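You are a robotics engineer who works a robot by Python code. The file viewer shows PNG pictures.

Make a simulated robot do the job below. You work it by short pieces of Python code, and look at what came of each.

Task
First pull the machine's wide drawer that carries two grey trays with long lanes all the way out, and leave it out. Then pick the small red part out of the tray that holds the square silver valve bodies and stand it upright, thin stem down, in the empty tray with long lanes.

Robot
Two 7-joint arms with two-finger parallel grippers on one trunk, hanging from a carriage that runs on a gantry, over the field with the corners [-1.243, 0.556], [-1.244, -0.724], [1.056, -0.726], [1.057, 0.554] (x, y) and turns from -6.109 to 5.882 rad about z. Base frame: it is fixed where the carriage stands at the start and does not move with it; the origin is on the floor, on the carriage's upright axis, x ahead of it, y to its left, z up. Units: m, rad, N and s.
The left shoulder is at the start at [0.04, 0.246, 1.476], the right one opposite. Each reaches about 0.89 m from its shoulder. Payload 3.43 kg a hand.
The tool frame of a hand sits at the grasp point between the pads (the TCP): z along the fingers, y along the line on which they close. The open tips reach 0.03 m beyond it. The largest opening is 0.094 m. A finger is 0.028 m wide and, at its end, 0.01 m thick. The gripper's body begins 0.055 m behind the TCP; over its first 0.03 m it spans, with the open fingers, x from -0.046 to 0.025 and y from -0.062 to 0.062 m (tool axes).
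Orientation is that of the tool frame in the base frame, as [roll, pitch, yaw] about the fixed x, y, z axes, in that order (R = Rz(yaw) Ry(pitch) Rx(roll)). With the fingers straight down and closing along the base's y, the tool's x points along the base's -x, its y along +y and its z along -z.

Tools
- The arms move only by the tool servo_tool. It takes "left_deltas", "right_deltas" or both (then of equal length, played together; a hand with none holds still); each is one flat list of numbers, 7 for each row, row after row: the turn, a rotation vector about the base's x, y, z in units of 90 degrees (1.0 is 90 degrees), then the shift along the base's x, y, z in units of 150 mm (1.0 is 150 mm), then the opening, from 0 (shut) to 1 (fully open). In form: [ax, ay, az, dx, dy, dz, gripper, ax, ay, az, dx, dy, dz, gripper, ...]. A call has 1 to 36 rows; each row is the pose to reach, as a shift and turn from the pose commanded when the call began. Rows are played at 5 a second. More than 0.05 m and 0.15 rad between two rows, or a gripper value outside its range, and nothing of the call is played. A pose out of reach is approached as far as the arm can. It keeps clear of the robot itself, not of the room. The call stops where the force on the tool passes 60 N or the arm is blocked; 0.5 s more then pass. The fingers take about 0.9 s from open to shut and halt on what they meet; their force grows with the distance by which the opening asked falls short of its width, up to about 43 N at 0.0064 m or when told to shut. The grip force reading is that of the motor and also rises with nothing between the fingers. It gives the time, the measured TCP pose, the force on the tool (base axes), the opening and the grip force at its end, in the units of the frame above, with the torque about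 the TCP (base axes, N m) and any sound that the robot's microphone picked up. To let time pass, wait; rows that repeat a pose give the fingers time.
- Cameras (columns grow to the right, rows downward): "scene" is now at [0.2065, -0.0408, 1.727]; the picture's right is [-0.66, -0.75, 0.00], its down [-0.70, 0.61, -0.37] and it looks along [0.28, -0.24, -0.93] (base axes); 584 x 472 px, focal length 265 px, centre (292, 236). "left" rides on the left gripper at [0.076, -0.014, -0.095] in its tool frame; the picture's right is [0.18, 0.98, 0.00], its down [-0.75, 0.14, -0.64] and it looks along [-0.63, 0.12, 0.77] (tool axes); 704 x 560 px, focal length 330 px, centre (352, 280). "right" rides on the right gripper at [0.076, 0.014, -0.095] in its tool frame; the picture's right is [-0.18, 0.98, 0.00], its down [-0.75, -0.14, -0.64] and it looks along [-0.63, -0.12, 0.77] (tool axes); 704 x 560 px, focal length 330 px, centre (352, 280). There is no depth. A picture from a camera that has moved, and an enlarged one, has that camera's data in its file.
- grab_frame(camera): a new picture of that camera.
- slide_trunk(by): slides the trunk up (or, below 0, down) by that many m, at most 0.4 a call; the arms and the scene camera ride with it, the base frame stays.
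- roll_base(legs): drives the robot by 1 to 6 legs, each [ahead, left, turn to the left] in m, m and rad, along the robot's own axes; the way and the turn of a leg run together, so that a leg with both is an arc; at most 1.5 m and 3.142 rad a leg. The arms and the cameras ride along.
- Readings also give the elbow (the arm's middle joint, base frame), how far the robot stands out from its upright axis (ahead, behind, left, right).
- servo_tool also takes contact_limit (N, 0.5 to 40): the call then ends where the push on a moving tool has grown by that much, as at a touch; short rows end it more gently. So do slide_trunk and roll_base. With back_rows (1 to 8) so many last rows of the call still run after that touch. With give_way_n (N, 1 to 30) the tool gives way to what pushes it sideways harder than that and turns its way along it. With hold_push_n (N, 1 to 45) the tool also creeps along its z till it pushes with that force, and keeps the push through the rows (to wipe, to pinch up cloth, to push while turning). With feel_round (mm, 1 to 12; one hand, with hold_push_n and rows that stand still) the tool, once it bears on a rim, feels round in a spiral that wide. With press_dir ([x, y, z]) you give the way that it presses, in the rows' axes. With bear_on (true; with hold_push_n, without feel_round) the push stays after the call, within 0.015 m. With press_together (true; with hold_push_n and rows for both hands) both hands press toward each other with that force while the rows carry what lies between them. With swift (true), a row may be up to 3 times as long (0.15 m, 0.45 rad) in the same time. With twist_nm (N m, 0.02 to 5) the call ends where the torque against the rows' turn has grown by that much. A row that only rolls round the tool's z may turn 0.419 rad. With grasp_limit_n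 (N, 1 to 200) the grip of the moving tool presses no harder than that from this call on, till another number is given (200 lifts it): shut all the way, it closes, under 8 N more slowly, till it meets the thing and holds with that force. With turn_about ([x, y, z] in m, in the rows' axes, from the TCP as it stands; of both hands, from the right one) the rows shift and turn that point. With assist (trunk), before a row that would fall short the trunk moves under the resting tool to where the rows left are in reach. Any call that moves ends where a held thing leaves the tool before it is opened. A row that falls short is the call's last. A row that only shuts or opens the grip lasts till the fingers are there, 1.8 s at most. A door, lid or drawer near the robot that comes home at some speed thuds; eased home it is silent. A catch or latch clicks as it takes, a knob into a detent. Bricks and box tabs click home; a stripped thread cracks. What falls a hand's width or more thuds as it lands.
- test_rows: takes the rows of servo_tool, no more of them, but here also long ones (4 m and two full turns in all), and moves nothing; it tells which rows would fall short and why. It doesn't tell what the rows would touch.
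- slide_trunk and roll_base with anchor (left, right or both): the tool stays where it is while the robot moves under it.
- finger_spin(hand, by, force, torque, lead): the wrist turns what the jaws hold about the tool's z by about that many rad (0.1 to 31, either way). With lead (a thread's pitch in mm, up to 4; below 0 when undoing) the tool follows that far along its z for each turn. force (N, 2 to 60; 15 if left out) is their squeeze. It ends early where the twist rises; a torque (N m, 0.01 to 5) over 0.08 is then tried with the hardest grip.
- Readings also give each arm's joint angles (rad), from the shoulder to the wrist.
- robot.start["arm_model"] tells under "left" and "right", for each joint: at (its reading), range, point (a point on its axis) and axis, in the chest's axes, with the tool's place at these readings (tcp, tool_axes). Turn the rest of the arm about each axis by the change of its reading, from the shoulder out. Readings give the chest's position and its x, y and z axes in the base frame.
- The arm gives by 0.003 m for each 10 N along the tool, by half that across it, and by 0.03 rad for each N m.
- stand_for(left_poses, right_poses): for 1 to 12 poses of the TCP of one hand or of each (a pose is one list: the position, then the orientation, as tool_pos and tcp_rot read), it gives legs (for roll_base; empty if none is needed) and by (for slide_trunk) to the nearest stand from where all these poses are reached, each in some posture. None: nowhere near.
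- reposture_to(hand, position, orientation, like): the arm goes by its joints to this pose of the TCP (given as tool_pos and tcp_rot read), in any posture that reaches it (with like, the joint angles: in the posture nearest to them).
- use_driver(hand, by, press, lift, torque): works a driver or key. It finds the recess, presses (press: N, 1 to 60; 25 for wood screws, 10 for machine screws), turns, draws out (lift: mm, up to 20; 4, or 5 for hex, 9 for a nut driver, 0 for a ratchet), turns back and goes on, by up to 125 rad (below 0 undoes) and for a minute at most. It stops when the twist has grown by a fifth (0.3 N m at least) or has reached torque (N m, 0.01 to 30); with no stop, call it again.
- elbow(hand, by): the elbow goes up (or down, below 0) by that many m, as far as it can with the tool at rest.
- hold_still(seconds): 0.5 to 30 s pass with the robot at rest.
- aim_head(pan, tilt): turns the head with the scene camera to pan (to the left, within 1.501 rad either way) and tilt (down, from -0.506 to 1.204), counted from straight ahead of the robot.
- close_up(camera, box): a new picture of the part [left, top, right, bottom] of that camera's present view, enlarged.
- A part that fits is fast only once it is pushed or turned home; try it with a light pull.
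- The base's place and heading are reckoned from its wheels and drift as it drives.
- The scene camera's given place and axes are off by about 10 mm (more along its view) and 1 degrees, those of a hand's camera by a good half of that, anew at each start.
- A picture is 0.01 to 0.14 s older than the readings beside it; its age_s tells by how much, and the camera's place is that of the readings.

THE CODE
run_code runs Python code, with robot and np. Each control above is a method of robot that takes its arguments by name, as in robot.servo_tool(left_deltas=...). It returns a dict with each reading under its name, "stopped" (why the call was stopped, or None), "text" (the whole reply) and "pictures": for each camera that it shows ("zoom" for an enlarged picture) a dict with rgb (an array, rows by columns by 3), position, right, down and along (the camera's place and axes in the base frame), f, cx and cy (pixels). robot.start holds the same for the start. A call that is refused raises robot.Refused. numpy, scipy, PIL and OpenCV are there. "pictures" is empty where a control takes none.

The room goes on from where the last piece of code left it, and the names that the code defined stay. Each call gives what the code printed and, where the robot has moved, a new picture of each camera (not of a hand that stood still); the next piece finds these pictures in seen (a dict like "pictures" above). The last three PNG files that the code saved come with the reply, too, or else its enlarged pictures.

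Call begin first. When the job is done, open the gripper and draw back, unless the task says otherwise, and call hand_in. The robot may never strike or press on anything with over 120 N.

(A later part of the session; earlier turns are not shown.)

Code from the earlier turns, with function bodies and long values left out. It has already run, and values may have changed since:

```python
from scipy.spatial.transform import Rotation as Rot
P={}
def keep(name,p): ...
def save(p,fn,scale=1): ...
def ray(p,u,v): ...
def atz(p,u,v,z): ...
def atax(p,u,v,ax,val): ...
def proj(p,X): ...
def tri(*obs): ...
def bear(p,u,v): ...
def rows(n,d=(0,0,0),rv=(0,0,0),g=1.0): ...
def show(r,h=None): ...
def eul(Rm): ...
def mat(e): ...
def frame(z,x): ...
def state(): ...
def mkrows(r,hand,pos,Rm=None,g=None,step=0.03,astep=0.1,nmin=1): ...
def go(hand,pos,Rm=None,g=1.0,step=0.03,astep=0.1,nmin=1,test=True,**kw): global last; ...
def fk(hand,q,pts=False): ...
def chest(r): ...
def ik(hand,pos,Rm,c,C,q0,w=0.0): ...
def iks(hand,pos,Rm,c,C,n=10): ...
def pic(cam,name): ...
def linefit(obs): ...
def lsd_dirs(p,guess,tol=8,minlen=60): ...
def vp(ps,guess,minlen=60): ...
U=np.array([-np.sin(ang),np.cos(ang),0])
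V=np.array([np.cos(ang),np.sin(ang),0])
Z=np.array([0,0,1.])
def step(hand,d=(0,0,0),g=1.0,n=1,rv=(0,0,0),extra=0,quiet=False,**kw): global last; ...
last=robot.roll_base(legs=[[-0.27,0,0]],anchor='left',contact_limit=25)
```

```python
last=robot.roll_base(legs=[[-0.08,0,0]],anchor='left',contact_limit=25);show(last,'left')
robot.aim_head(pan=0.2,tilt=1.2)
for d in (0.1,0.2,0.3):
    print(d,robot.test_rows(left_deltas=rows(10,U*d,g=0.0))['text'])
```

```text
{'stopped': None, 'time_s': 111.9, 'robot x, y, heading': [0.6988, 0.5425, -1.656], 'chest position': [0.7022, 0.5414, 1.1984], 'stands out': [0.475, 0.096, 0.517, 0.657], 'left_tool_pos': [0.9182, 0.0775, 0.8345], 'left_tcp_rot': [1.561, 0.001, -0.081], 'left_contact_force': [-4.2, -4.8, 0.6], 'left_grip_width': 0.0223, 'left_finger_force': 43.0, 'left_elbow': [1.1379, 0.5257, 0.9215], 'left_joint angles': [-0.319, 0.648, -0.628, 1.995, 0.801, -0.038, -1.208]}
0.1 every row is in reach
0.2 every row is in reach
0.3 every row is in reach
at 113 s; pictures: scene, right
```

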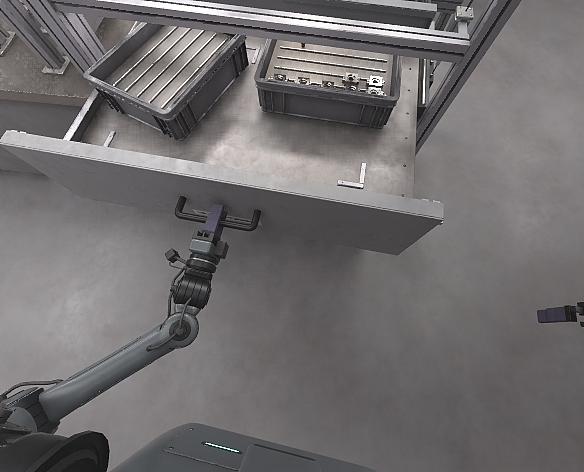

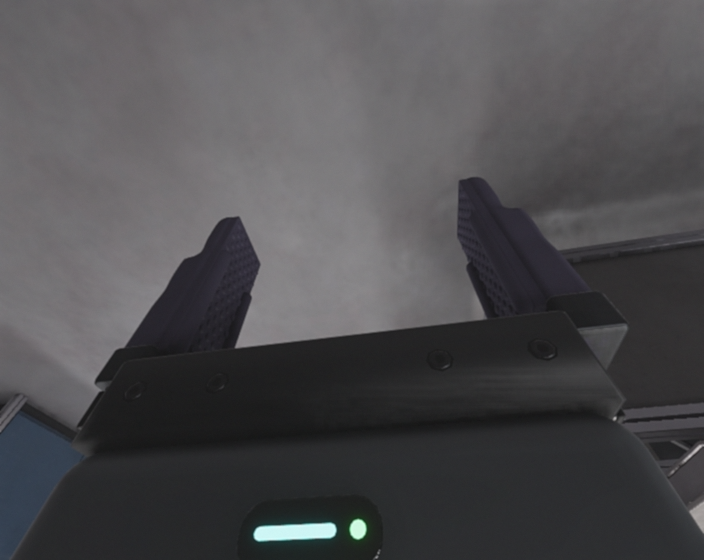

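```python
for i in range(2):
    f=np.array(last['left_contact_force'])
    corr=Z*np.clip(f[2]*0.0003,-0.002,0.002)+V*np.clip((f@V)*0.0003,-0.002,0.002)
    step('left',U*0.10+corr,g=0.0,n=30,contact_limit=14)
    if last['stopped'] or np.linalg.norm(last['left_contact_force'])>20: break
print(last['text'])
```

```text
{'stopped': None, 'time_s': 119.7, 'robot x, y, heading': [0.6988, 0.5424, -1.656], 'chest position': [0.7026, 0.5414, 1.1984], 'stands out': [0.419, 0.162, 0.533, 0.656], 'left_tool_pos': [0.9254, 0.1738, 0.8337], 'left_tcp_rot': [1.563, 0.001, -0.081], 'left_contact_force': [-1.5, -5.7, 0.2], 'left_grip_width': 0.0223, 'left_finger_force': 43.1, 'left_elbow': [1.1624, 0.5883, 0.9543], 'left_joint angles': [-0.574, 0.707, -0.667, 2.133, 0.939, 0.119, -1.265]}
{'stopped': None, 'time_s': 126.2, 'robot x, y, heading': [0.6988, 0.5424, -1.656], 'chest position': [0.7022, 0.5411, 1.1985], 'stands out': [0.419, 0.214, 0.541, 0.657], 'left_tool_pos': [0.9319, 0.2729, 0.8339], 'left_tcp_rot': [1.563, 0.0, -0.084], 'left_contact_force': [-3.7, -8.9, 0.2], 'left_grip_width': 0.0223, 'left_finger_force': 42.8, 'left_elbow': [1.1703, 0.6358, 1.0023], 'left_joint angles': [-0.82, 0.744, -0.728, 2.187, 1.072, 0.349, -1.279]}
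time_s: 126.2
left_tool_pos: [0.9319, 0.2729, 0.8339]
left_tcp_rot: [1.563, 0.0, -0.084]
left_contact_force: [-3.7, -8.9, 0.2]
left_ft_torque: [-0.1, -0.03, 0.18]
left_grip_width: 0.0223
left_finger_force: 42.8
left_joint angles: [-0.82, 0.744, -0.728, 2.187, 1.072, 0.349, -1.279]
left_elbow: [1.1703, 0.6358, 1.0023]
right_tool_pos: [0.0762, 0.2219, 0.8291]
right_tcp_rot: [-3.139, 0.0, 1.482]
right_contact_force: [-0.4, 0.2, 0.8]
right_ft_torque: [0.03, -0.02, -0.03]
right_grip_width: 0.0939
right_finger_force: 0.0
right_joint angles: [0.607, 1.447, -0.808, 1.515, -1.368, -0.093, 1.588]
right_elbow: [0.1178, 0.5021, 1.1588]
left joints allow a turn about the tool's z of: [1.745, -4.363]
trunk travel left (down, up): [-0.35, 0.431]
robot x, y, heading: [0.6988, 0.5424, -1.656]
stands out: [0.419, 0.214, 0.541, 0.657]
chest position: [0.7022, 0.5411, 1.1985]
chest axes: [[-0.0882, -0.9961, 0.0011], [0.9961, -0.0882, -0.0006], [0.0007, 0.001, 1.0]]
head pan, tilt: [0.202, 1.201]
at 126 s; pictures: scene, left
```

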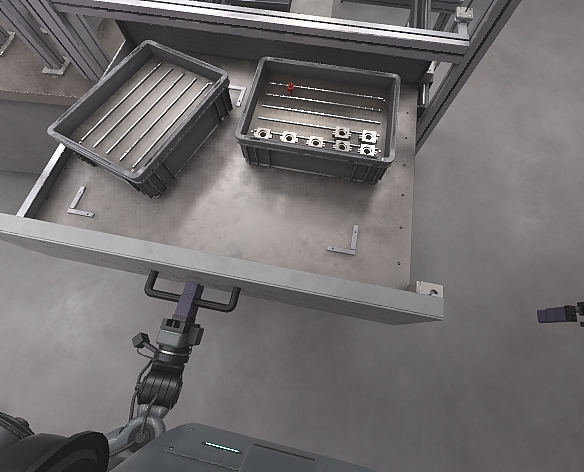

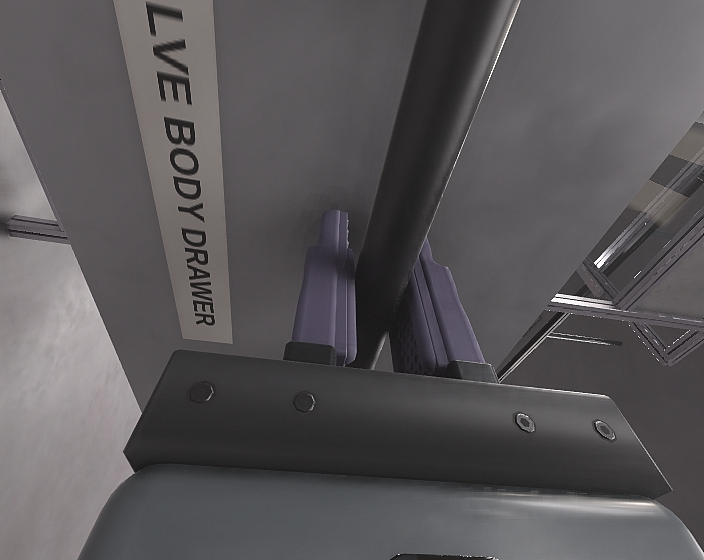

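```python
f=np.array(last['left_contact_force'])
corr=Z*np.clip(f[2]*0.0003,-0.002,0.002)+V*np.clip((f@V)*0.0003,-0.002,0.002)
print(robot.test_rows(left_deltas=rows(10,U*0.08,g=0.0))['text'])
step('left',U*0.08+corr,g=0.0,n=30,contact_limit=12)
print(last['text'])
```

```text
every row is in reach
{'stopped': "stopped in row 16 (left hand): the force on the tool changed by as much as was asked; the commanded pose now lies on the row's line, as far along as the tool got", 'time_s': 129.9, 'robot x, y, heading': [0.6988, 0.5425, -1.656], 'chest position': [0.7022, 0.5409, 1.1984], 'stands out': [0.42, 0.226, 0.542, 0.657], 'left_tool_pos': [0.9348, 0.3057, 0.8347], 'left_tcp_rot': [1.562, 0.0, -0.082], 'left_contact_force': [-3.5, -8.9, -0.1], 'left_grip_width': 0.0223, 'left_finger_force': 42.8, 'left_elbow': [1.1751, 0.6483, 1.0121], 'left_joint angles': [-0.885, 0.752, -0.763, 2.183, 1.124, 0.428, -1.269]}
time_s: 129.9
left_tool_pos: [0.9348, 0.3057, 0.8347]
left_tcp_rot: [1.562, 0.0, -0.082]
left_contact_force: [-3.5, -8.9, -0.1]
left_ft_torque: [-0.02, -0.03, -0.02]
left_grip_width: 0.0223
left_finger_force: 42.8
left_joint angles: [-0.885, 0.752, -0.763, 2.183, 1.124, 0.428, -1.269]
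left_elbow: [1.1751, 0.6483, 1.0121]
right_tool_pos: [0.0763, 0.2215, 0.8292]
right_tcp_rot: [-3.139, 0.001, 1.482]
right_contact_force: [0.5, -0.4, -0.1]
right_ft_torque: [0.0, -0.01, -0.01]
right_grip_width: 0.0939
right_finger_force: 0.1
right_joint angles: [0.607, 1.447, -0.808, 1.515, -1.368, -0.091, 1.588]
right_elbow: [0.1178, 0.5021, 1.1588]
left joints allow a turn about the tool's z of: [1.745, -4.363]
trunk travel left (down, up): [-0.35, 0.431]
robot x, y, heading: [0.6988, 0.5425, -1.656]
stands out: [0.42, 0.226, 0.542, 0.657]
chest position: [0.7022, 0.5409, 1.1984]
chest axes: [[-0.0881, -0.9961, 0.0014], [0.9961, -0.0881, -0.0005], [0.0006, 0.0013, 1.0]]
head pan, tilt: [0.202, 1.201]
stopped in row 16 (left hand): the force on the tool changed by as much as was asked; the commanded pose now lies on the row's line, as far along as the tool got
at 130 s; pictures: scene, left
```

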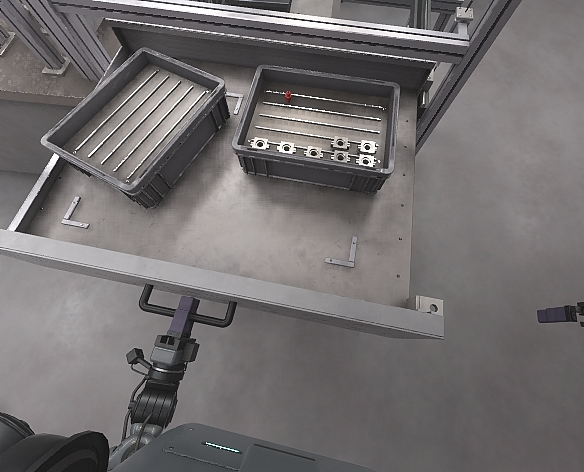

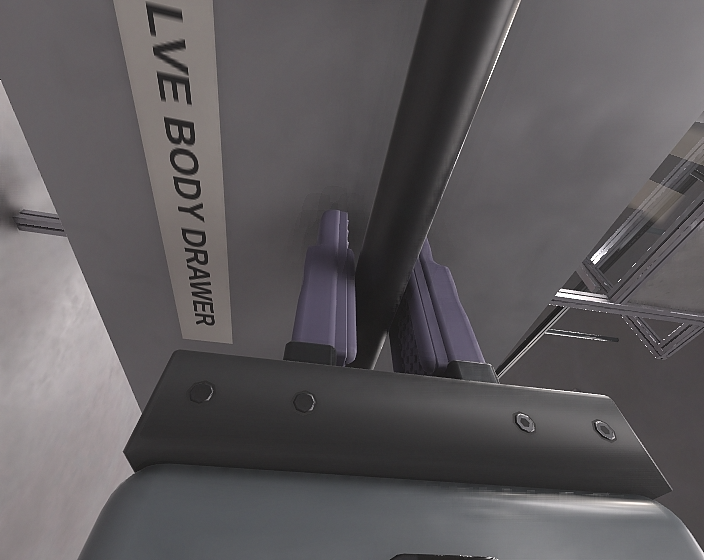

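```python
p0=np.array(last['left_tool_pos'])
step('left',U*0.006,g=0.0,n=6,extra=3,contact_limit=22)
print((np.array(last['left_tool_pos'])-p0)@U, last.get('left_mean force'))
```

```text
{'stopped': None, 'time_s': 131.9, 'robot x, y, heading': [0.6988, 0.5423, -1.656], 'chest position': [0.7015, 0.5384, 1.1979], 'stands out': [0.421, 0.225, 0.542, 0.657], 'left_tool_pos': [0.9348, 0.3057, 0.8347], 'left_tcp_rot': [1.562, 0.0, -0.082], 'left_contact_force': [-3.7, -15.8, -0.3], 'left_grip_width': 0.0223, 'left_finger_force': 43.6, 'left_elbow': [1.1787, 0.6534, 1.0151], 'left_joint angles': [-0.888, 0.752, -0.764, 2.183, 1.126, 0.431, -1.269]}
0.0 [-4.2, -16.46, -0.98]
at 132 s; pictures: scene
```

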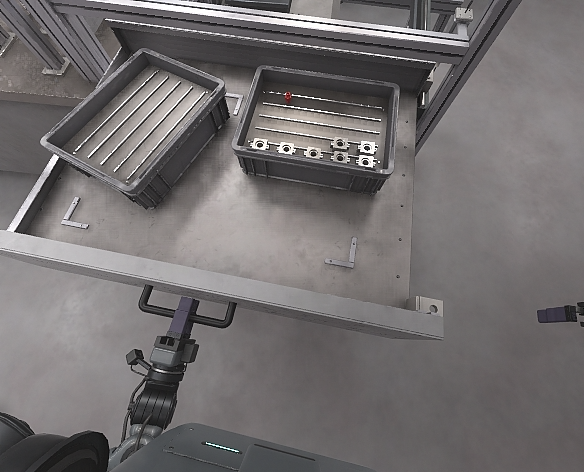

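```python
step('left',U*0.006,g=0.0,n=6,extra=3,contact_limit=15)
print((np.array(last['left_tool_pos'])-p0)@U, last.get('left_mean force'))
f=-np.array(last['left_contact_force'])@U
step('left',-U*max(0,(f-6))*0.0007-V*0.001,g=0.0,n=6,extra=3)
print((np.array(last['left_tool_pos'])-p0)@U, last.get('left_mean force'))
```

```text
{'stopped': None, 'time_s': 133.9, 'robot x, y, heading': [0.6988, 0.5423, -1.656], 'chest position': [0.7021, 0.5374, 1.1977], 'stands out': [0.423, 0.224, 0.542, 0.656], 'left_tool_pos': [0.9348, 0.3057, 0.8347], 'left_tcp_rot': [1.561, 0.0, -0.082], 'left_contact_force': [-3.2, -25.6, -4.5], 'left_grip_width': 0.0223, 'left_finger_force': 42.7, 'left_elbow': [1.1729, 0.6501, 1.0178], 'left_joint angles': [-0.892, 0.75, -0.764, 2.18, 1.127, 0.436, -1.267]}
0.0 [-2.95, -26.42, -4.53]
{'stopped': None, 'time_s': 135.8, 'robot x, y, heading': [0.6988, 0.5424, -1.656], 'chest position': [0.7017, 0.5415, 1.1986], 'stands out': [0.419, 0.227, 0.542, 0.656], 'left_tool_pos': [0.9348, 0.3057, 0.8347], 'left_tcp_rot': [1.561, 0.0, -0.082], 'left_contact_force': [1.3, -2.0, 1.4], 'left_grip_width': 0.0223, 'left_finger_force': 42.9, 'left_elbow': [1.1722, 0.647, 1.0133], 'left_joint angles': [-0.881, 0.749, -0.763, 2.182, 1.122, 0.428, -1.271]}
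0.0 [0.06, -2.42, 1.23]
at 136 s; pictures: scene
```

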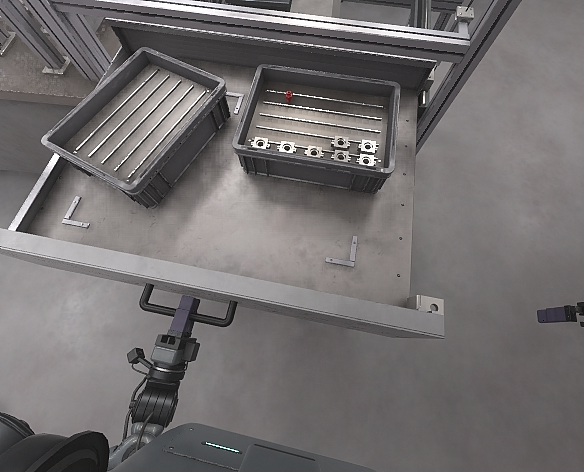

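```python
step('left',g=0.7,extra=3)
print(robot.test_rows(left_deltas=rows(6,U*0.08,g=0.7))['text'])
step('left',U*0.075,g=0.7,n=8,contact_limit=6)
keep('out1',robot.close_up(camera='scene',box=[230,50,410,195])['pictures']['zoom'])
keep('out2',robot.close_up(camera='scene',box=[260,72,320,122])['pictures']['zoom'])
keep('out3',robot.close_up(camera='scene',box=[30,40,240,215])['pictures']['zoom'])
```

```text
{'stopped': None, 'time_s': 137.4, 'robot x, y, heading': [0.6988, 0.5424, -1.656], 'chest position': [0.7016, 0.542, 1.1986], 'stands out': [0.418, 0.228, 0.542, 0.656], 'left_tool_pos': [0.935, 0.3065, 0.8333], 'left_tcp_rot': [1.56, -0.001, -0.083], 'left_contact_force': [1.1, 0.3, -0.2], 'left_grip_width': 0.0656, 'left_finger_force': 0.1, 'left_elbow': [1.1718, 0.649, 1.0117], 'left_joint angles': [-0.881, 0.747, -0.763, 2.178, 1.122, 0.429, -1.271]}
every row is in reach
{'stopped': None, 'time_s': 140.8, 'robot x, y, heading': [0.6988, 0.5424, -1.656], 'chest position': [0.701, 0.5418, 1.198], 'stands out': [0.418, 0.258, 0.537, 0.656], 'left_tool_pos': [0.9412, 0.3824, 0.835], 'left_tcp_rot': [1.562, -0.001, -0.083], 'left_contact_force': [-0.1, 0.4, -0.5], 'left_grip_width': 0.0656, 'left_finger_force': 0.1, 'left_elbow': [1.1717, 0.6788, 1.0445], 'left_joint angles': [-1.037, 0.735, -0.806, 2.135, 1.222, 0.62, -1.216]}
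at 141 s; pictures: scene, left, 109_zoom.png, 110_zoom.png, 111_zoom.png
```

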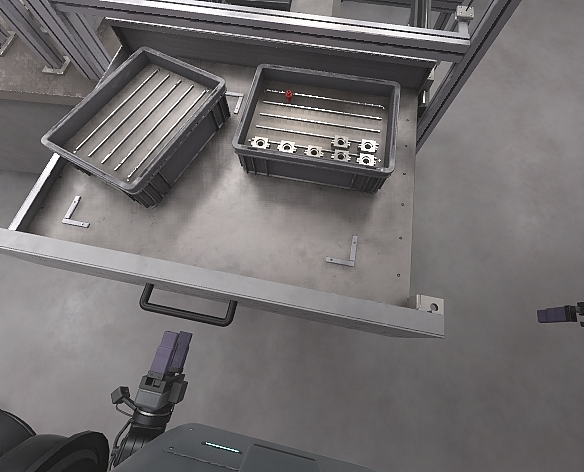

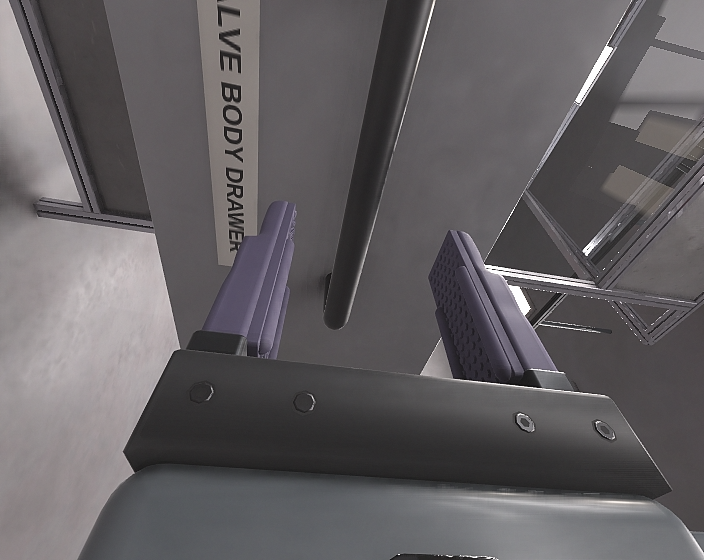

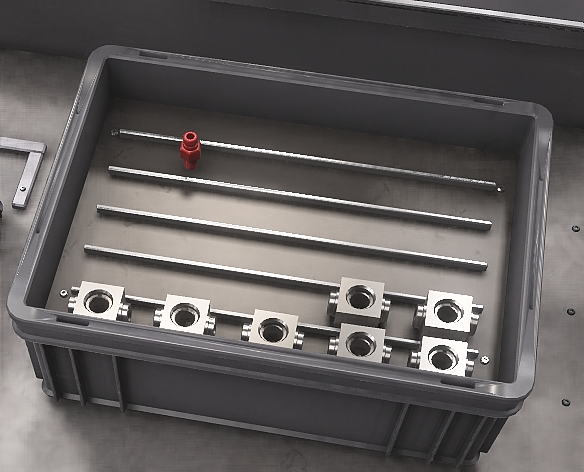

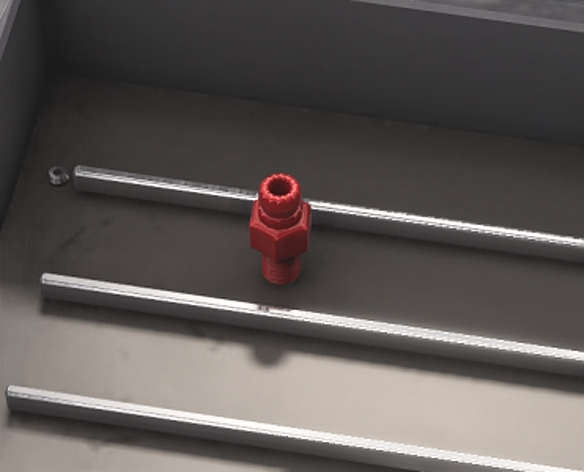

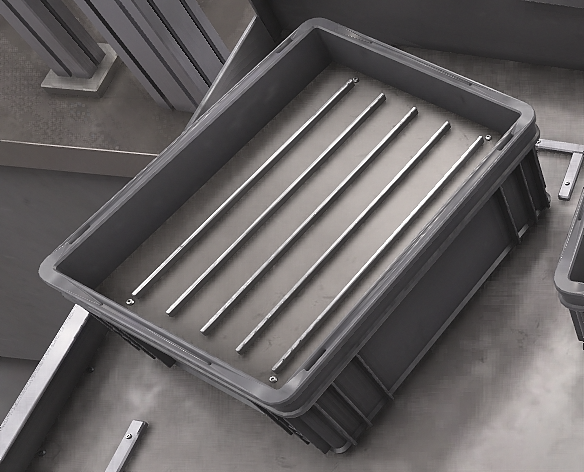

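```python
last=robot.slide_trunk(by=0.33,contact_limit=10);show(last)
c,C=chest(last)
print(robot.test_rows(right_deltas=rows(20,(0.1,0,0.05),(0,0,2.0),1.0))['text'])
print(robot.test_rows(right_deltas=rows(20,(0.1,0,0.05),(0,0,1.5),1.0))['text'])
```

```text
{'stopped': None, 'time_s': 161.9, 'robot x, y, heading': [0.6988, 0.5424, -1.656], 'chest position': [0.7028, 0.542, 1.5247], 'stands out': [0.418, 0.257, 0.539, 0.656], 'left_tool_pos': [0.9418, 0.3817, 1.1649], 'left_tcp_rot': [1.562, -0.001, -0.083], 'left_contact_force': [0.5, 0.3, -0.9], 'left_grip_width': 0.0656, 'left_finger_force': 0.2, 'left_elbow': [1.1719, 0.679, 1.3694], 'left_joint angles': [-1.04, 0.742, -0.81, 2.145, 1.227, 0.618, -1.222], 'right_tool_pos': [0.0775, 0.2243, 1.1595], 'right_tcp_rot': [3.141, 0.001, 1.481], 'right_contact_force': [-1.0, -0.6, -0.2], 'right_grip_width': 0.0939, 'right_finger_force': 0.1, 'right_elbow': [0.1179, 0.4995, 1.4831], 'right_joint angles': [0.606, 1.449, -0.799, 1.518, -1.375, -0.091, 1.588]}
every row is in reach
every row is in reach
at 162 s; pictures: scene, right, left
```

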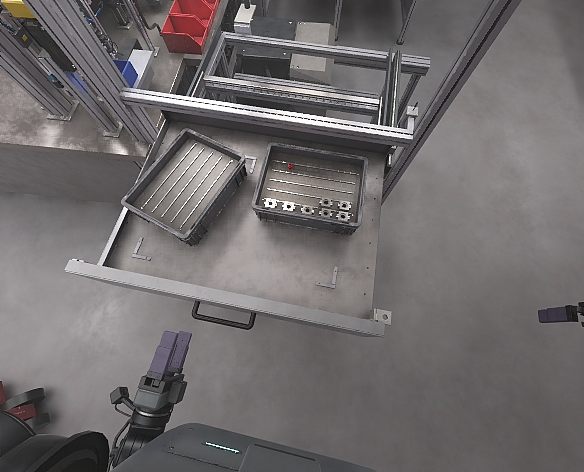

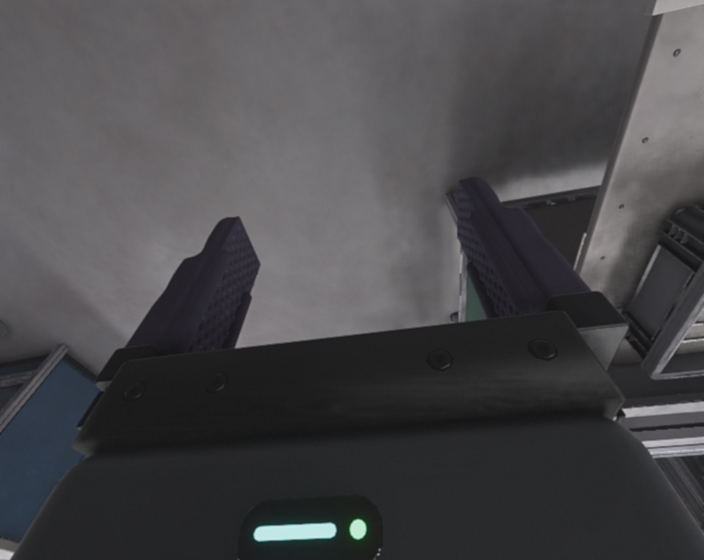

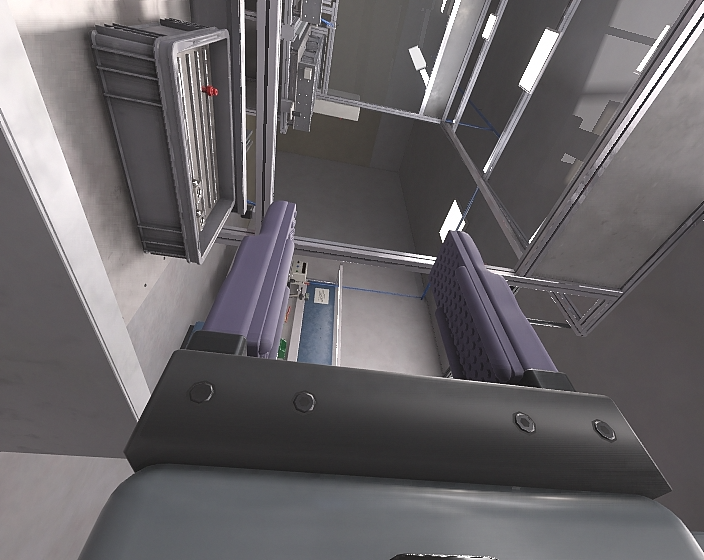

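```python
keep('hi1',seen['scene']);keep('hi1L',seen['left'])
R_home=mat(last['right_tcp_rot']);p_home=np.array(last['right_tool_pos'])
zz=V*0.85+U*0.2-Z*0.5
Rm=frame(zz,-Z)
r=go('right',p_home+V*0.08+U*0.03+Z*0.05,Rm)
```

```text
NOT MOVED right hand would fall short: row 21 (row 21: joint 3, 5 at its end (1 is at the shoulder); short by 0.005 m and 0.122 rad; another posture of the arm reaches the last pose; with assist the robot looks for a place from which the rows are in reach)
at 162 s; pictures: scene
```

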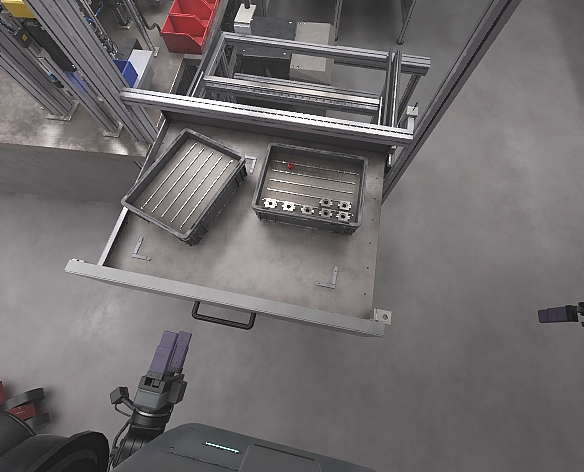

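```python
for dp,yaw in [(-U*0.15-V*0.05,-1.2),(-U*0.2-V*0.1,-1.3),(-U*0.1,-1.0)]:
    print(robot.test_rows(left_deltas=rows(16,dp,(0,0,yaw),0.7))['text'])
step('left',-U*0.2-V*0.1,rv=(0,0,-1.3),n=16,g=0.7) if 'every row' in robot.test_rows(left_deltas=rows(16,-U*0.2-V*0.1,(0,0,-1.3),0.7))['text'] else None
```

```text
every row is in reach
every row is in reach
every row is in reach
{'stopped': None, 'time_s': 165.6, 'robot x, y, heading': [0.6988, 0.5424, -1.656], 'chest position': [0.701, 0.5415, 1.5261], 'stands out': [0.418, 0.094, 0.621, 0.656], 'left_tool_pos': [0.8261, 0.1891, 1.1644], 'left_tcp_rot': [1.559, 0.0, -1.379], 'left_contact_force': [-0.2, -0.1, -0.5], 'left_grip_width': 0.0656, 'left_finger_force': 0.0, 'left_elbow': [1.2366, 0.4313, 1.3581], 'left_joint angles': [-0.014, 1.114, -0.827, 1.932, -0.098, 0.696, -0.99]}
at 166 s; pictures: scene, left
```

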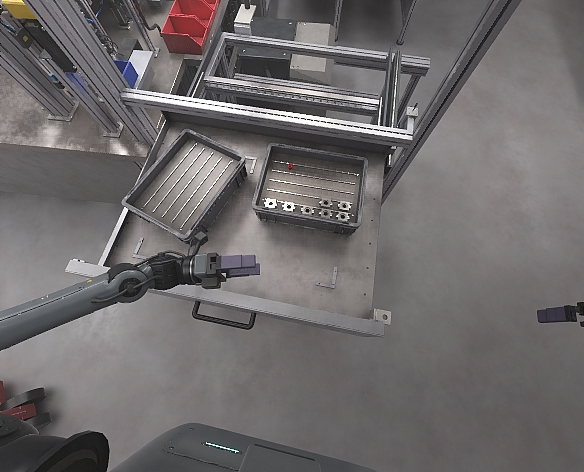

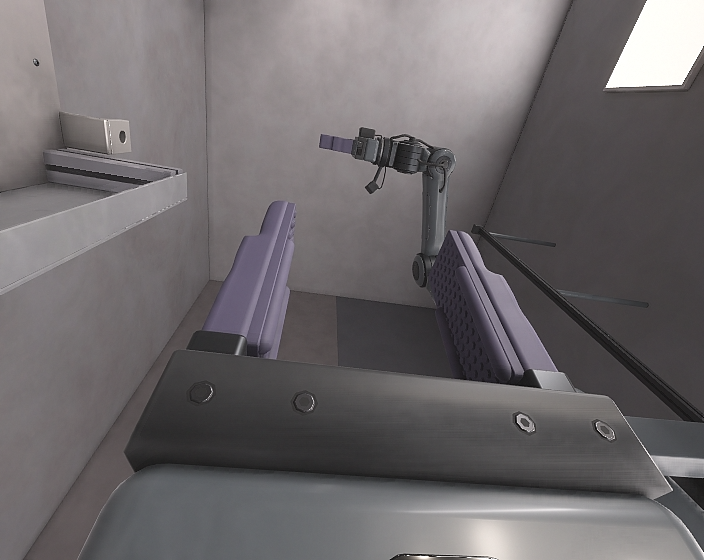

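```python
for dp,yaw in [(V*0.05+U*0.05,-0.7),(V*0.1+U*0.1,-0.6),(U*0.1,-0.5)]:
    t=robot.test_rows(left_deltas=rows(8,dp,(0,0,yaw),0.7))['text'];print(t)
    if 'every row' in t:
        step('left',dp,rv=(0,0,yaw),n=8,g=1.0);break
p=pic('left','tr')
c,C=chest(last)
for dz in (0,-0.1,-0.2,-0.3,-0.4,-0.5): print(dz,proj(p,c+Z*dz).round())
```

```text
every row is in reach
{'stopped': None, 'time_s': 167.8, 'robot x, y, heading': [0.6988, 0.5424, -1.656], 'chest position': [0.701, 0.5415, 1.5261], 'stands out': [0.438, 0.094, 0.599, 0.656], 'left_tool_pos': [0.8794, 0.2358, 1.1655], 'left_tcp_rot': [1.557, -0.001, -2.079], 'left_contact_force': [1.2, -0.5, -0.6], 'left_grip_width': 0.0934, 'left_finger_force': 0.0, 'left_elbow': [1.2098, 0.3213, 1.3881], 'left_joint angles': [0.738, 1.056, -1.395, 1.616, -1.042, 1.185, -1.609]}
0 [555. 271.]
-0.1 [496. 262.]
-0.2 [434. 253.]
-0.3 [368. 243.]
-0.4 [298. 232.]
-0.5 [225. 221.]
at 168 s; pictures: scene, left
```

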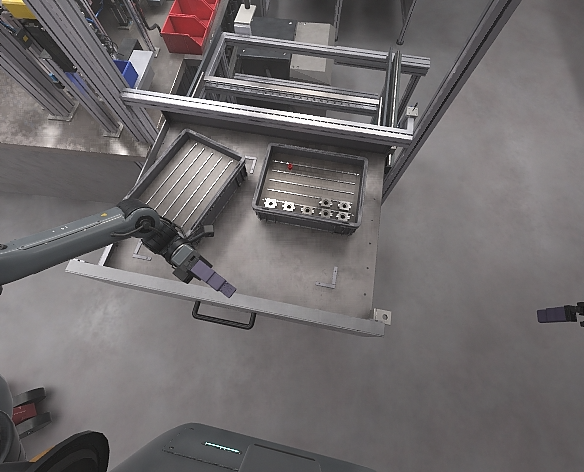

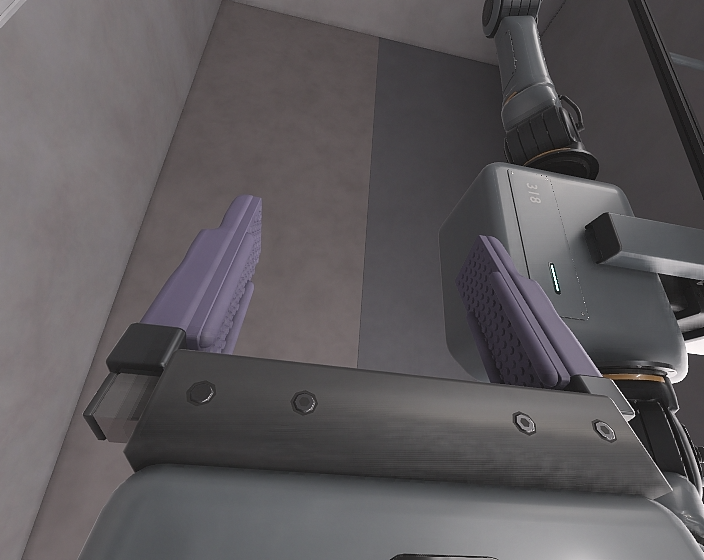

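```python
h=P['hi1'];hl=P['hi1L'];o1=P['out2']
print('red top',tri((o1,280,187),(hl,217,91)), tri((h,290,165),(hl,217,91)))
def RD(tilt=0,yaw=0):
    # fingers down, camera toward robot; tilt>0 leans the hand toward the robot
    Rz=Rot.from_rotvec(Z*yaw).as_matrix()
    return Rz@frame(-Z*np.cos(tilt)-U*np.sin(tilt),U)
print('empty tray centre',atz(h,187,190,0.85))
cc=np.array([0.68,0.15,1.40])
for tilt in (0,0.4):
  for pos,yaw in (([0.82,-0.35,0.87],0),([1.15,-0.15,0.87],0),([1.15,-0.15,0.87],0.9),([1.15,-0.15,0.87],-0.6)):
    for q,e,m,el in iks('left',pos,RD(tilt,yaw),cc,C,6):
        print(tilt,pos,yaw,q.round(2),round(m,2),el.round(2))
```

```text
red top (array([ 0.7725, -0.307 ,  0.9065]), [0.006, 0.006]) (array([ 0.7715, -0.309 ,  0.9038]), [0.0048, 0.0048])
empty tray centre [ 1.17763529 -0.18492876  0.85      ]
0 [0.82, -0.35, 0.87] 0 [ 1.1   0.5  -1.67  1.3  -1.14 -0.31  2.33] 0.32 [ 1.03 -0.2   1.26]
0 [0.82, -0.35, 0.87] 0 [ 0.18 -0.02 -0.21  1.44  0.35 -1.63 -0.13] 0.38 [ 0.9  -0.    1.07]
0 [1.15, -0.15, 0.87] 0 [ 0.19  1.45 -1.01  1.8  -0.79 -0.29  1.76] 0.68 [1.25 0.03 1.34]
0 [1.15, -0.15, 0.87] 0 [ 1.45  0.16  2.41  1.8   0.79 -0.29  2.83] 0.16 [ 0.97 -0.24  1.34]
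0 [1.15, -0.15, 0.87] 0 [ 2.97  1.75  2.56  1.79 -0.86 -0.32  1.71] 0.0 [1.25 0.05 1.32]
0 [1.15, -0.15, 0.87] 0.9 [-0.17 -0.04  0.62  1.8   0.73 -1.67 -0.44] 0.33 [0.93 0.12 1.06]
0 [1.15, -0.15, 0.87] 0.9 [-0.19  1.39 -0.56  1.79 -0.86 -0.32  2.61] 0.39 [1.25 0.05 1.32]
0 [1.15, -0.15, 0.87] -0.6 [-0.13  1.4  -0.63  1.79 -0.85 -0.32  1.12] 0.62 [1.25 0.04 1.32]
0 [1.15, -0.15, 0.87] -0.6 [ 0.23  1.45 -1.06  1.8  -0.78 -0.28  1.17] 0.69 [1.25 0.03 1.34]
0 [1.15, -0.15, 0.87] -0.6 [-0.16 -0.07  0.67  1.82  0.56 -1.67 -1.82] 0.34 [0.92 0.12 1.06]
0.4 [0.82, -0.35, 0.87] 0 [ 0.19  0.45 -0.56  1.63 -0.63 -1.13  1.25] 0.84 [ 1.05 -0.01  1.1 ]
0.4 [1.15, -0.15, 0.87] 0 [-0.    1.57 -1.19  1.91  0.02 -0.34  1.57] 0.61 [1.26 0.05 1.37]
0.4 [1.15, -0.15, 0.87] 0 [-0.65  0.42  0.6   1.85 -0.96 -0.65  0.73] 0.5 [1.09 0.24 1.14]
0.4 [1.15, -0.15, 0.87] 0 [ 0.42 -0.37  1.47  1.87  0.74 -1.48 -2.21] 0.03 [ 0.82 -0.04  1.1 ]
0.4 [1.15, -0.15, 0.87] 0.9 [-0.24  1.43 -0.75  1.97 -0.4  -0.81  2.53] 0.47 [1.25 0.05 1.33]
0.4 [1.15, -0.15, 0.87] 0.9 [ 2.83  1.72  2.47  1.97 -0.4  -0.81  2.52] 0.09 [1.25 0.06 1.33]
0.4 [1.15, -0.15, 0.87] 0.9 [-0.61  0.25  0.47  1.96 -0.47 -1.1   1.16] 0.54 [1.03 0.24 1.12]
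0.4 [1.15, -0.15, 0.87] -0.6 [ 0.02  1.58 -1.16  1.8  -0.09 -0.    1.04] 0.71 [1.26 0.05 1.37]
0.4 [1.15, -0.15, 0.87] -0.6 [-0.73  0.79  0.43  1.73 -0.98 -0.27  0.47] 0.42 [1.18 0.2  1.21]
0.4 [1.15, -0.15, 0.87] -0.6 [ 2.74  1.56  2.4   1.8  -0.08 -0.    1.04] 0.17 [1.26 0.04 1.37]
at 168 s; pictures: none, as the robot has not moved
```

```python
c,C=chest(last)
tgt=[0.92,0.12,1.17]
q,e,m=ik('left',tgt,RD(0.25),c,C,[0.2,0.9,-0.7,1.9,-0.7,-0.8,1.4],0.03);print(q.round(2),e,m,c+C@fk('left',q,True)[2][3])
try:
    last=robot.reposture_to(hand='left',position=tgt,orientation=eul(RD(0.25)),like=[float(x) for x in q])
    show(last,'left')
except robot.Refused as ex: print(ex)
```

```text
[ 1.54  1.   -1.89  2.2  -1.2  -0.44  2.72] 0.000964290295227663 0.27017138367431914 [1.19231056 0.24926348 1.51082994]
{'stopped': None, 'time_s': 173.1, 'robot x, y, heading': [0.6988, 0.5424, -1.656], 'chest position': [0.7032, 0.5422, 1.5264], 'stands out': [0.431, 0.094, 0.586, 0.656], 'left_tool_pos': [0.9196, 0.1205, 1.17], 'left_tcp_rot': [3.139, 0.248, 1.486], 'left_contact_force': [-0.4, 0.4, -0.1], 'left_grip_width': 0.0934, 'left_finger_force': 0.0, 'left_elbow': [1.1915, 0.2464, 1.516], 'left_joint angles': [1.58, 0.983, -1.936, 2.201, -1.176, -0.435, 2.731]}
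at 173 s; pictures: scene, left
```

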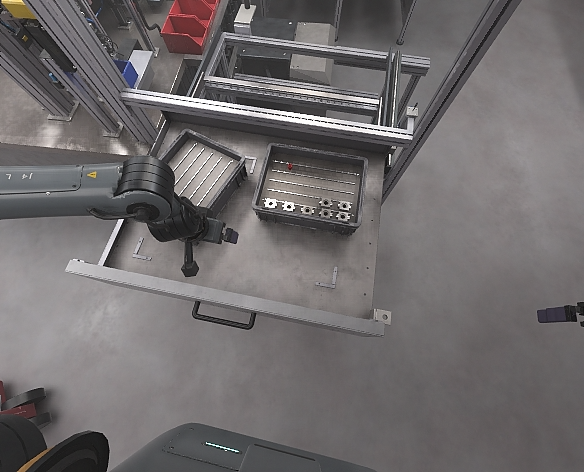

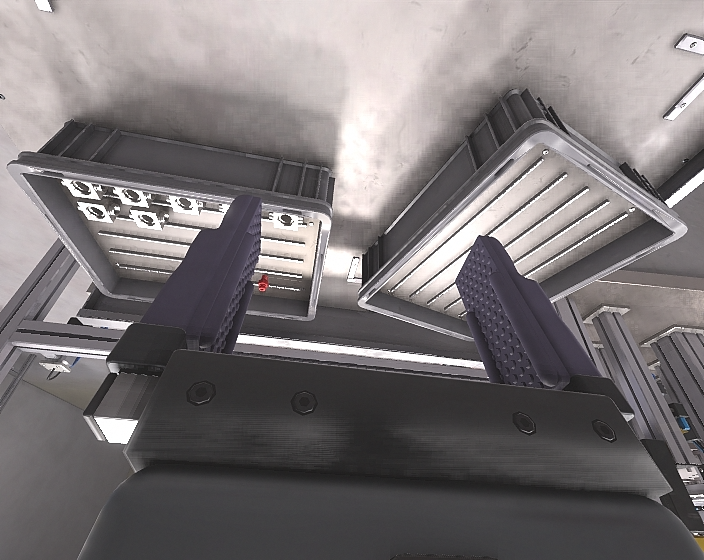

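```python
last=robot.roll_base(legs=[[0.31,0,0]]);show(last,'left')
last=robot.slide_trunk(by=-0.11)
go('left',[0.785,-0.20,1.03],RD(0.25))
p=pic('left','c1')
red=np.array([0.772,-0.308,0.89]);u,v=proj(p,red);print(u,v)
keep('c1z',robot.close_up(camera='left',box=[int(u-75),int(v-60),int(u+75),int(v+60)])['pictures']['zoom'])
```

```text
{'stopped': None, 'time_s': 175.4, 'robot x, y, heading': [0.6738, 0.2334, -1.666], 'chest position': [0.6734, 0.231, 1.5265], 'stands out': [0.431, 0.094, 0.586, 0.656], 'left_tool_pos': [0.8884, -0.1926, 1.1704], 'left_tcp_rot': [3.14, 0.248, 1.479], 'left_contact_force': [0.3, 0.4, 0.5], 'left_grip_width': 0.0934, 'left_finger_force': 0.1, 'left_elbow': [1.1613, -0.0666, 1.5189], 'left_joint angles': [1.58, 0.984, -1.936, 2.201, -1.176, -0.433, 2.728]}
{'stopped': None, 'time_s': 178.5, 'robot x, y, heading': [0.6737, 0.2329, -1.666], 'chest position': [0.6735, 0.23, 1.4207], 'stands out': [0.448, 0.094, 0.494, 0.656], 'left_tool_pos': [0.7867, -0.1987, 1.0297], 'left_tcp_rot': [3.137, 0.247, 1.488], 'left_contact_force': [-0.5, 0.0, -0.5], 'left_grip_width': 0.0934, 'left_finger_force': 0.0, 'left_elbow': [1.0628, -0.1392, 1.385], 'left_joint angles': [1.478, 0.623, -1.906, 2.033, -1.208, -0.48, 2.951]}
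331.37482007369135 220.23941708649326
at 179 s; pictures: scene, right, left, 136_zoom.png
```

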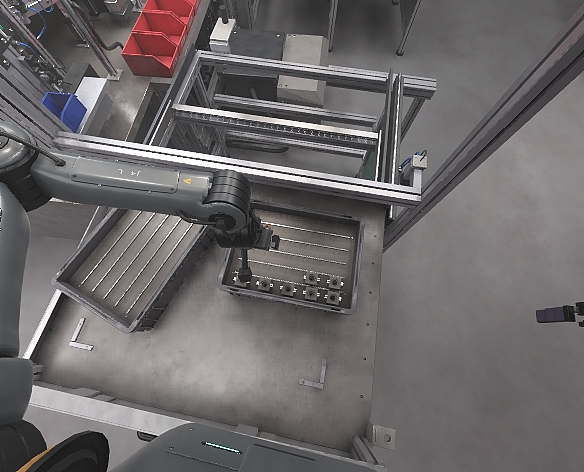

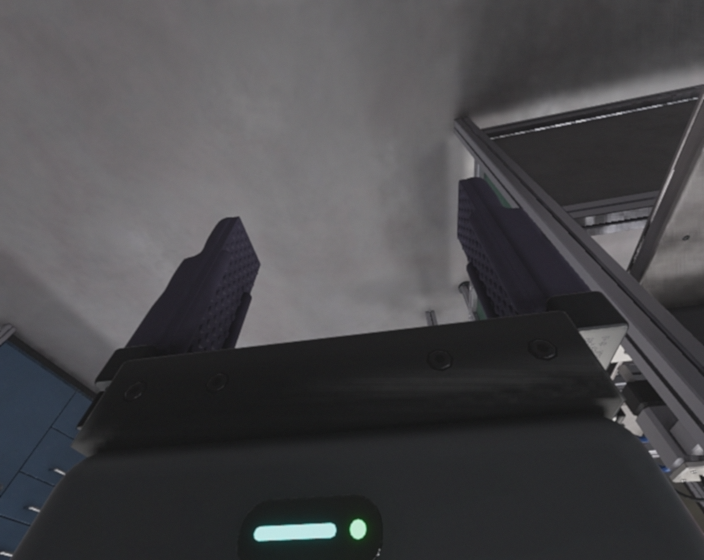

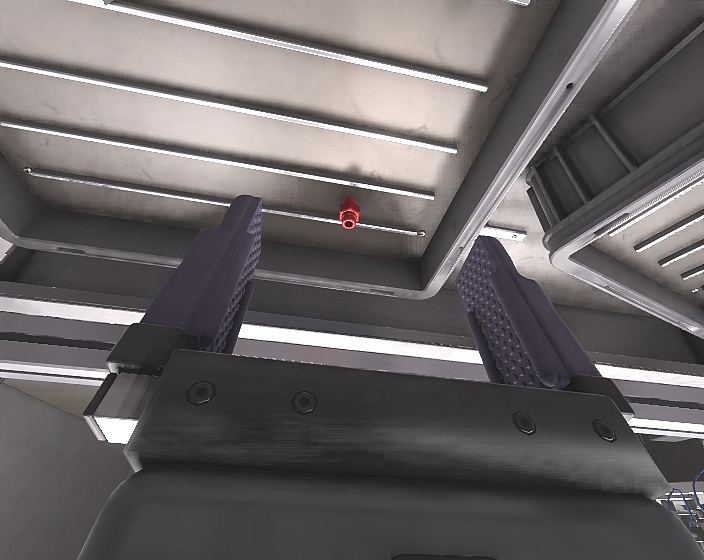

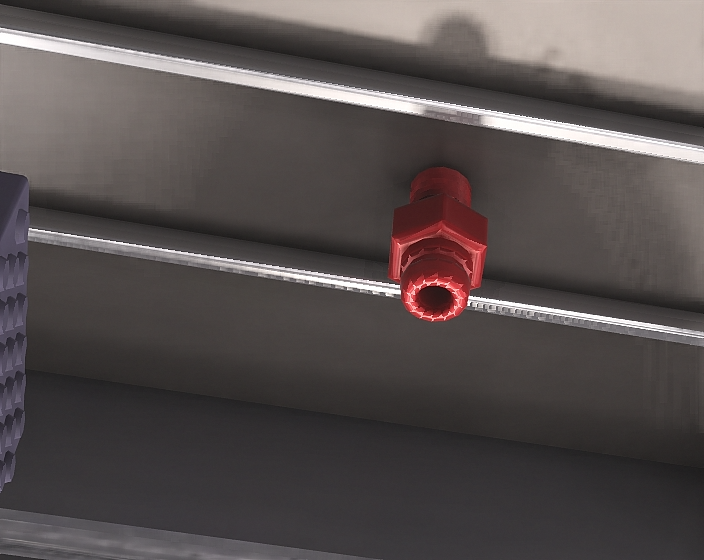

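```python
last=robot.elbow(hand='left',by=-0.12);show(last,'left')
go('left',[0.785,-0.19,0.975],RD(0.6))
p=pic('left','c2')
u,v=proj(p,[0.772,-0.308,0.88]);u+=14;print(u,v)
keep('c2z',robot.close_up(camera='left',box=[int(u-60),int(v-48),int(u+60),int(v+48)])['pictures']['zoom'])
```

```text
{'stopped': None, 'time_s': 179.7, 'robot x, y, heading': [0.6737, 0.2329, -1.666], 'chest position': [0.6735, 0.2305, 1.4218], 'stands out': [0.457, 0.094, 0.496, 0.656], 'left_tool_pos': [0.7854, -0.1997, 1.0318], 'left_tcp_rot': [3.138, 0.247, 1.488], 'left_contact_force': [0.0, 0.5, 0.2], 'left_grip_width': 0.0934, 'left_finger_force': 0.1, 'left_elbow': [1.0768, -0.1136, 1.3202], 'left_joint angles': [1.196, 0.665, -1.55, 2.004, -1.433, -0.595, 2.875]}
{'stopped': None, 'time_s': 181.3, 'robot x, y, heading': [0.6737, 0.2329, -1.666], 'chest position': [0.6717, 0.2303, 1.4202], 'stands out': [0.438, 0.094, 0.523, 0.656], 'left_tool_pos': [0.7846, -0.1914, 0.973], 'left_tcp_rot': [-3.141, 0.605, 1.491], 'left_contact_force': [-1.0, 0.2, -0.1], 'left_grip_width': 0.0934, 'left_finger_force': 0.1, 'left_elbow': [1.0956, -0.0891, 1.2891], 'left_joint angles': [1.087, 0.735, -1.808, 2.068, -0.833, -1.136, 2.55]}
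354.16030295344393 204.78341436825045
at 181 s; pictures: scene, left, 142_zoom.png
```

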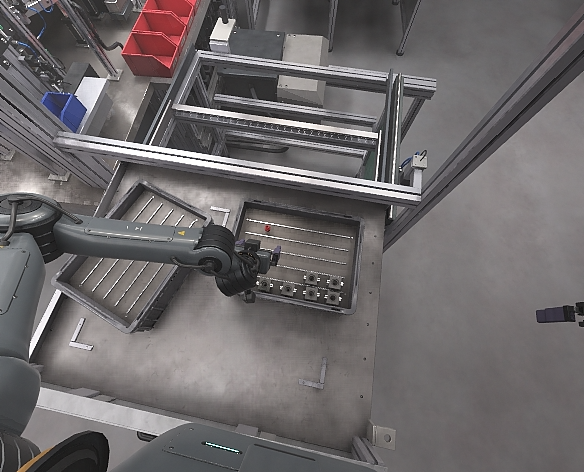

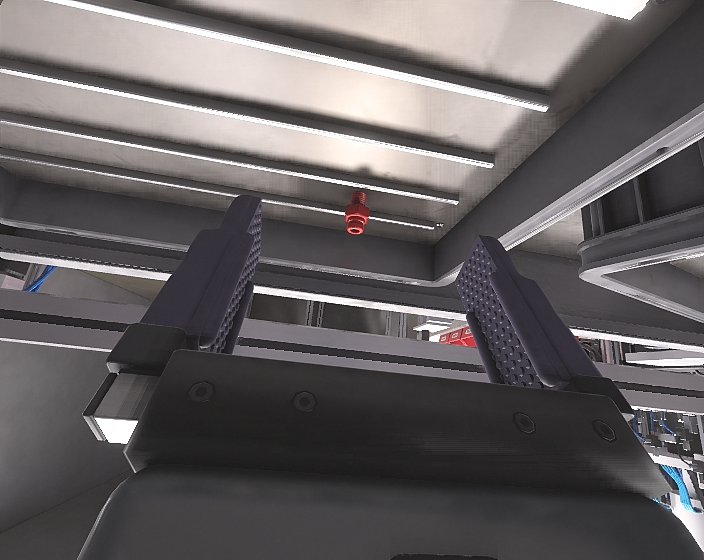

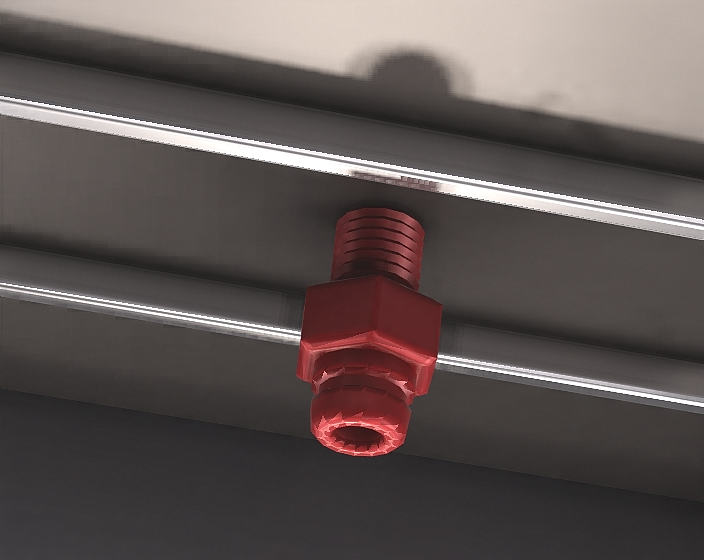

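```python
c1z,c2z=P['c1z'],P['c2z']
top,e=tri((c1z,436,297),(c2z,358,436));print('top',top,e)
foot,e=tri((c1z,441,188),(c2z,380,229));print('foot',foot,e)
def wid(p,px,X): return px*((np.array(X)-np.array(p['position']))@np.array(p['along']))/p['f']
print('stem',wid(c2z,90,foot+Z*0.005),wid(c1z,60,foot+Z*0.003),'collar',wid(c2z,100,top-Z*0.004),wid(c1z,68,top-Z*0.003),'hex',wid(c2z,139,top-Z*0.018),wid(c1z,96,top-Z*0.015))
c1,c2=P['c1'],P['c2']
print('screw',tri((c1,422,234),(c2,440,226)))
print('rail ends',tri((c1,433,197),(c2,457,202)),tri((c1,456,151),(c2,493,164)),tri((c1,486,89),(c2,548,108)))
print('rim corner',tri((c1,428,295),(c2,445,283)))
go('left',[0.86,-0.22,0.975],RD(0.45,-0.35))
p=pic('left','c3')
u,v=proj(p,(top+foot)/2);print(u,v)
keep('c3z',robot.close_up(camera='left',box=[int(u-60),int(v-48),int(u+60),int(v+48)])['pictures']['zoom'])
```

```text
top [ 0.7863 -0.2935  0.907 ] [0.0008, 0.0008]
foot [ 0.786  -0.2942  0.8775] [0.0007, 0.0007]
stem 0.011570391112266114 0.011125061460498962 collar 0.012533733367983368 0.011971456548856547 hex 0.017695178986486485 0.01734260956340956
screw (array([ 0.8586, -0.3256,  0.8781]), [0.0003, 0.0003])
rail ends (array([ 0.8549, -0.2779,  0.882 ]), [0.0001, 0.0001]) (array([ 0.8606, -0.2368,  0.8784]), [0.0002, 0.0002]) (array([ 0.8645, -0.1924,  0.8786]), [0.0005, 0.0005])
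rim corner (array([ 0.8786, -0.3762,  0.9127]), [0.0026, 0.0026])
{'stopped': None, 'time_s': 182.6, 'robot x, y, heading': [0.6737, 0.2329, -1.666], 'chest position': [0.6746, 0.2301, 1.422], 'stands out': [0.473, 0.094, 0.594, 0.656], 'left_tool_pos': [0.8587, -0.2196, 0.976], 'left_tcp_rot': [-3.137, 0.448, 1.137], 'left_contact_force': [-0.4, -0.2, -0.8], 'left_grip_width': 0.0934, 'left_finger_force': 0.1, 'left_elbow': [1.166, -0.0513, 1.3497], 'left_joint angles': [1.271, 1.005, -1.941, 2.033, -0.604, -0.627, 1.951]}
291.2328370984245 223.5873194193057
at 183 s; pictures: scene, left, 147_zoom.png
```

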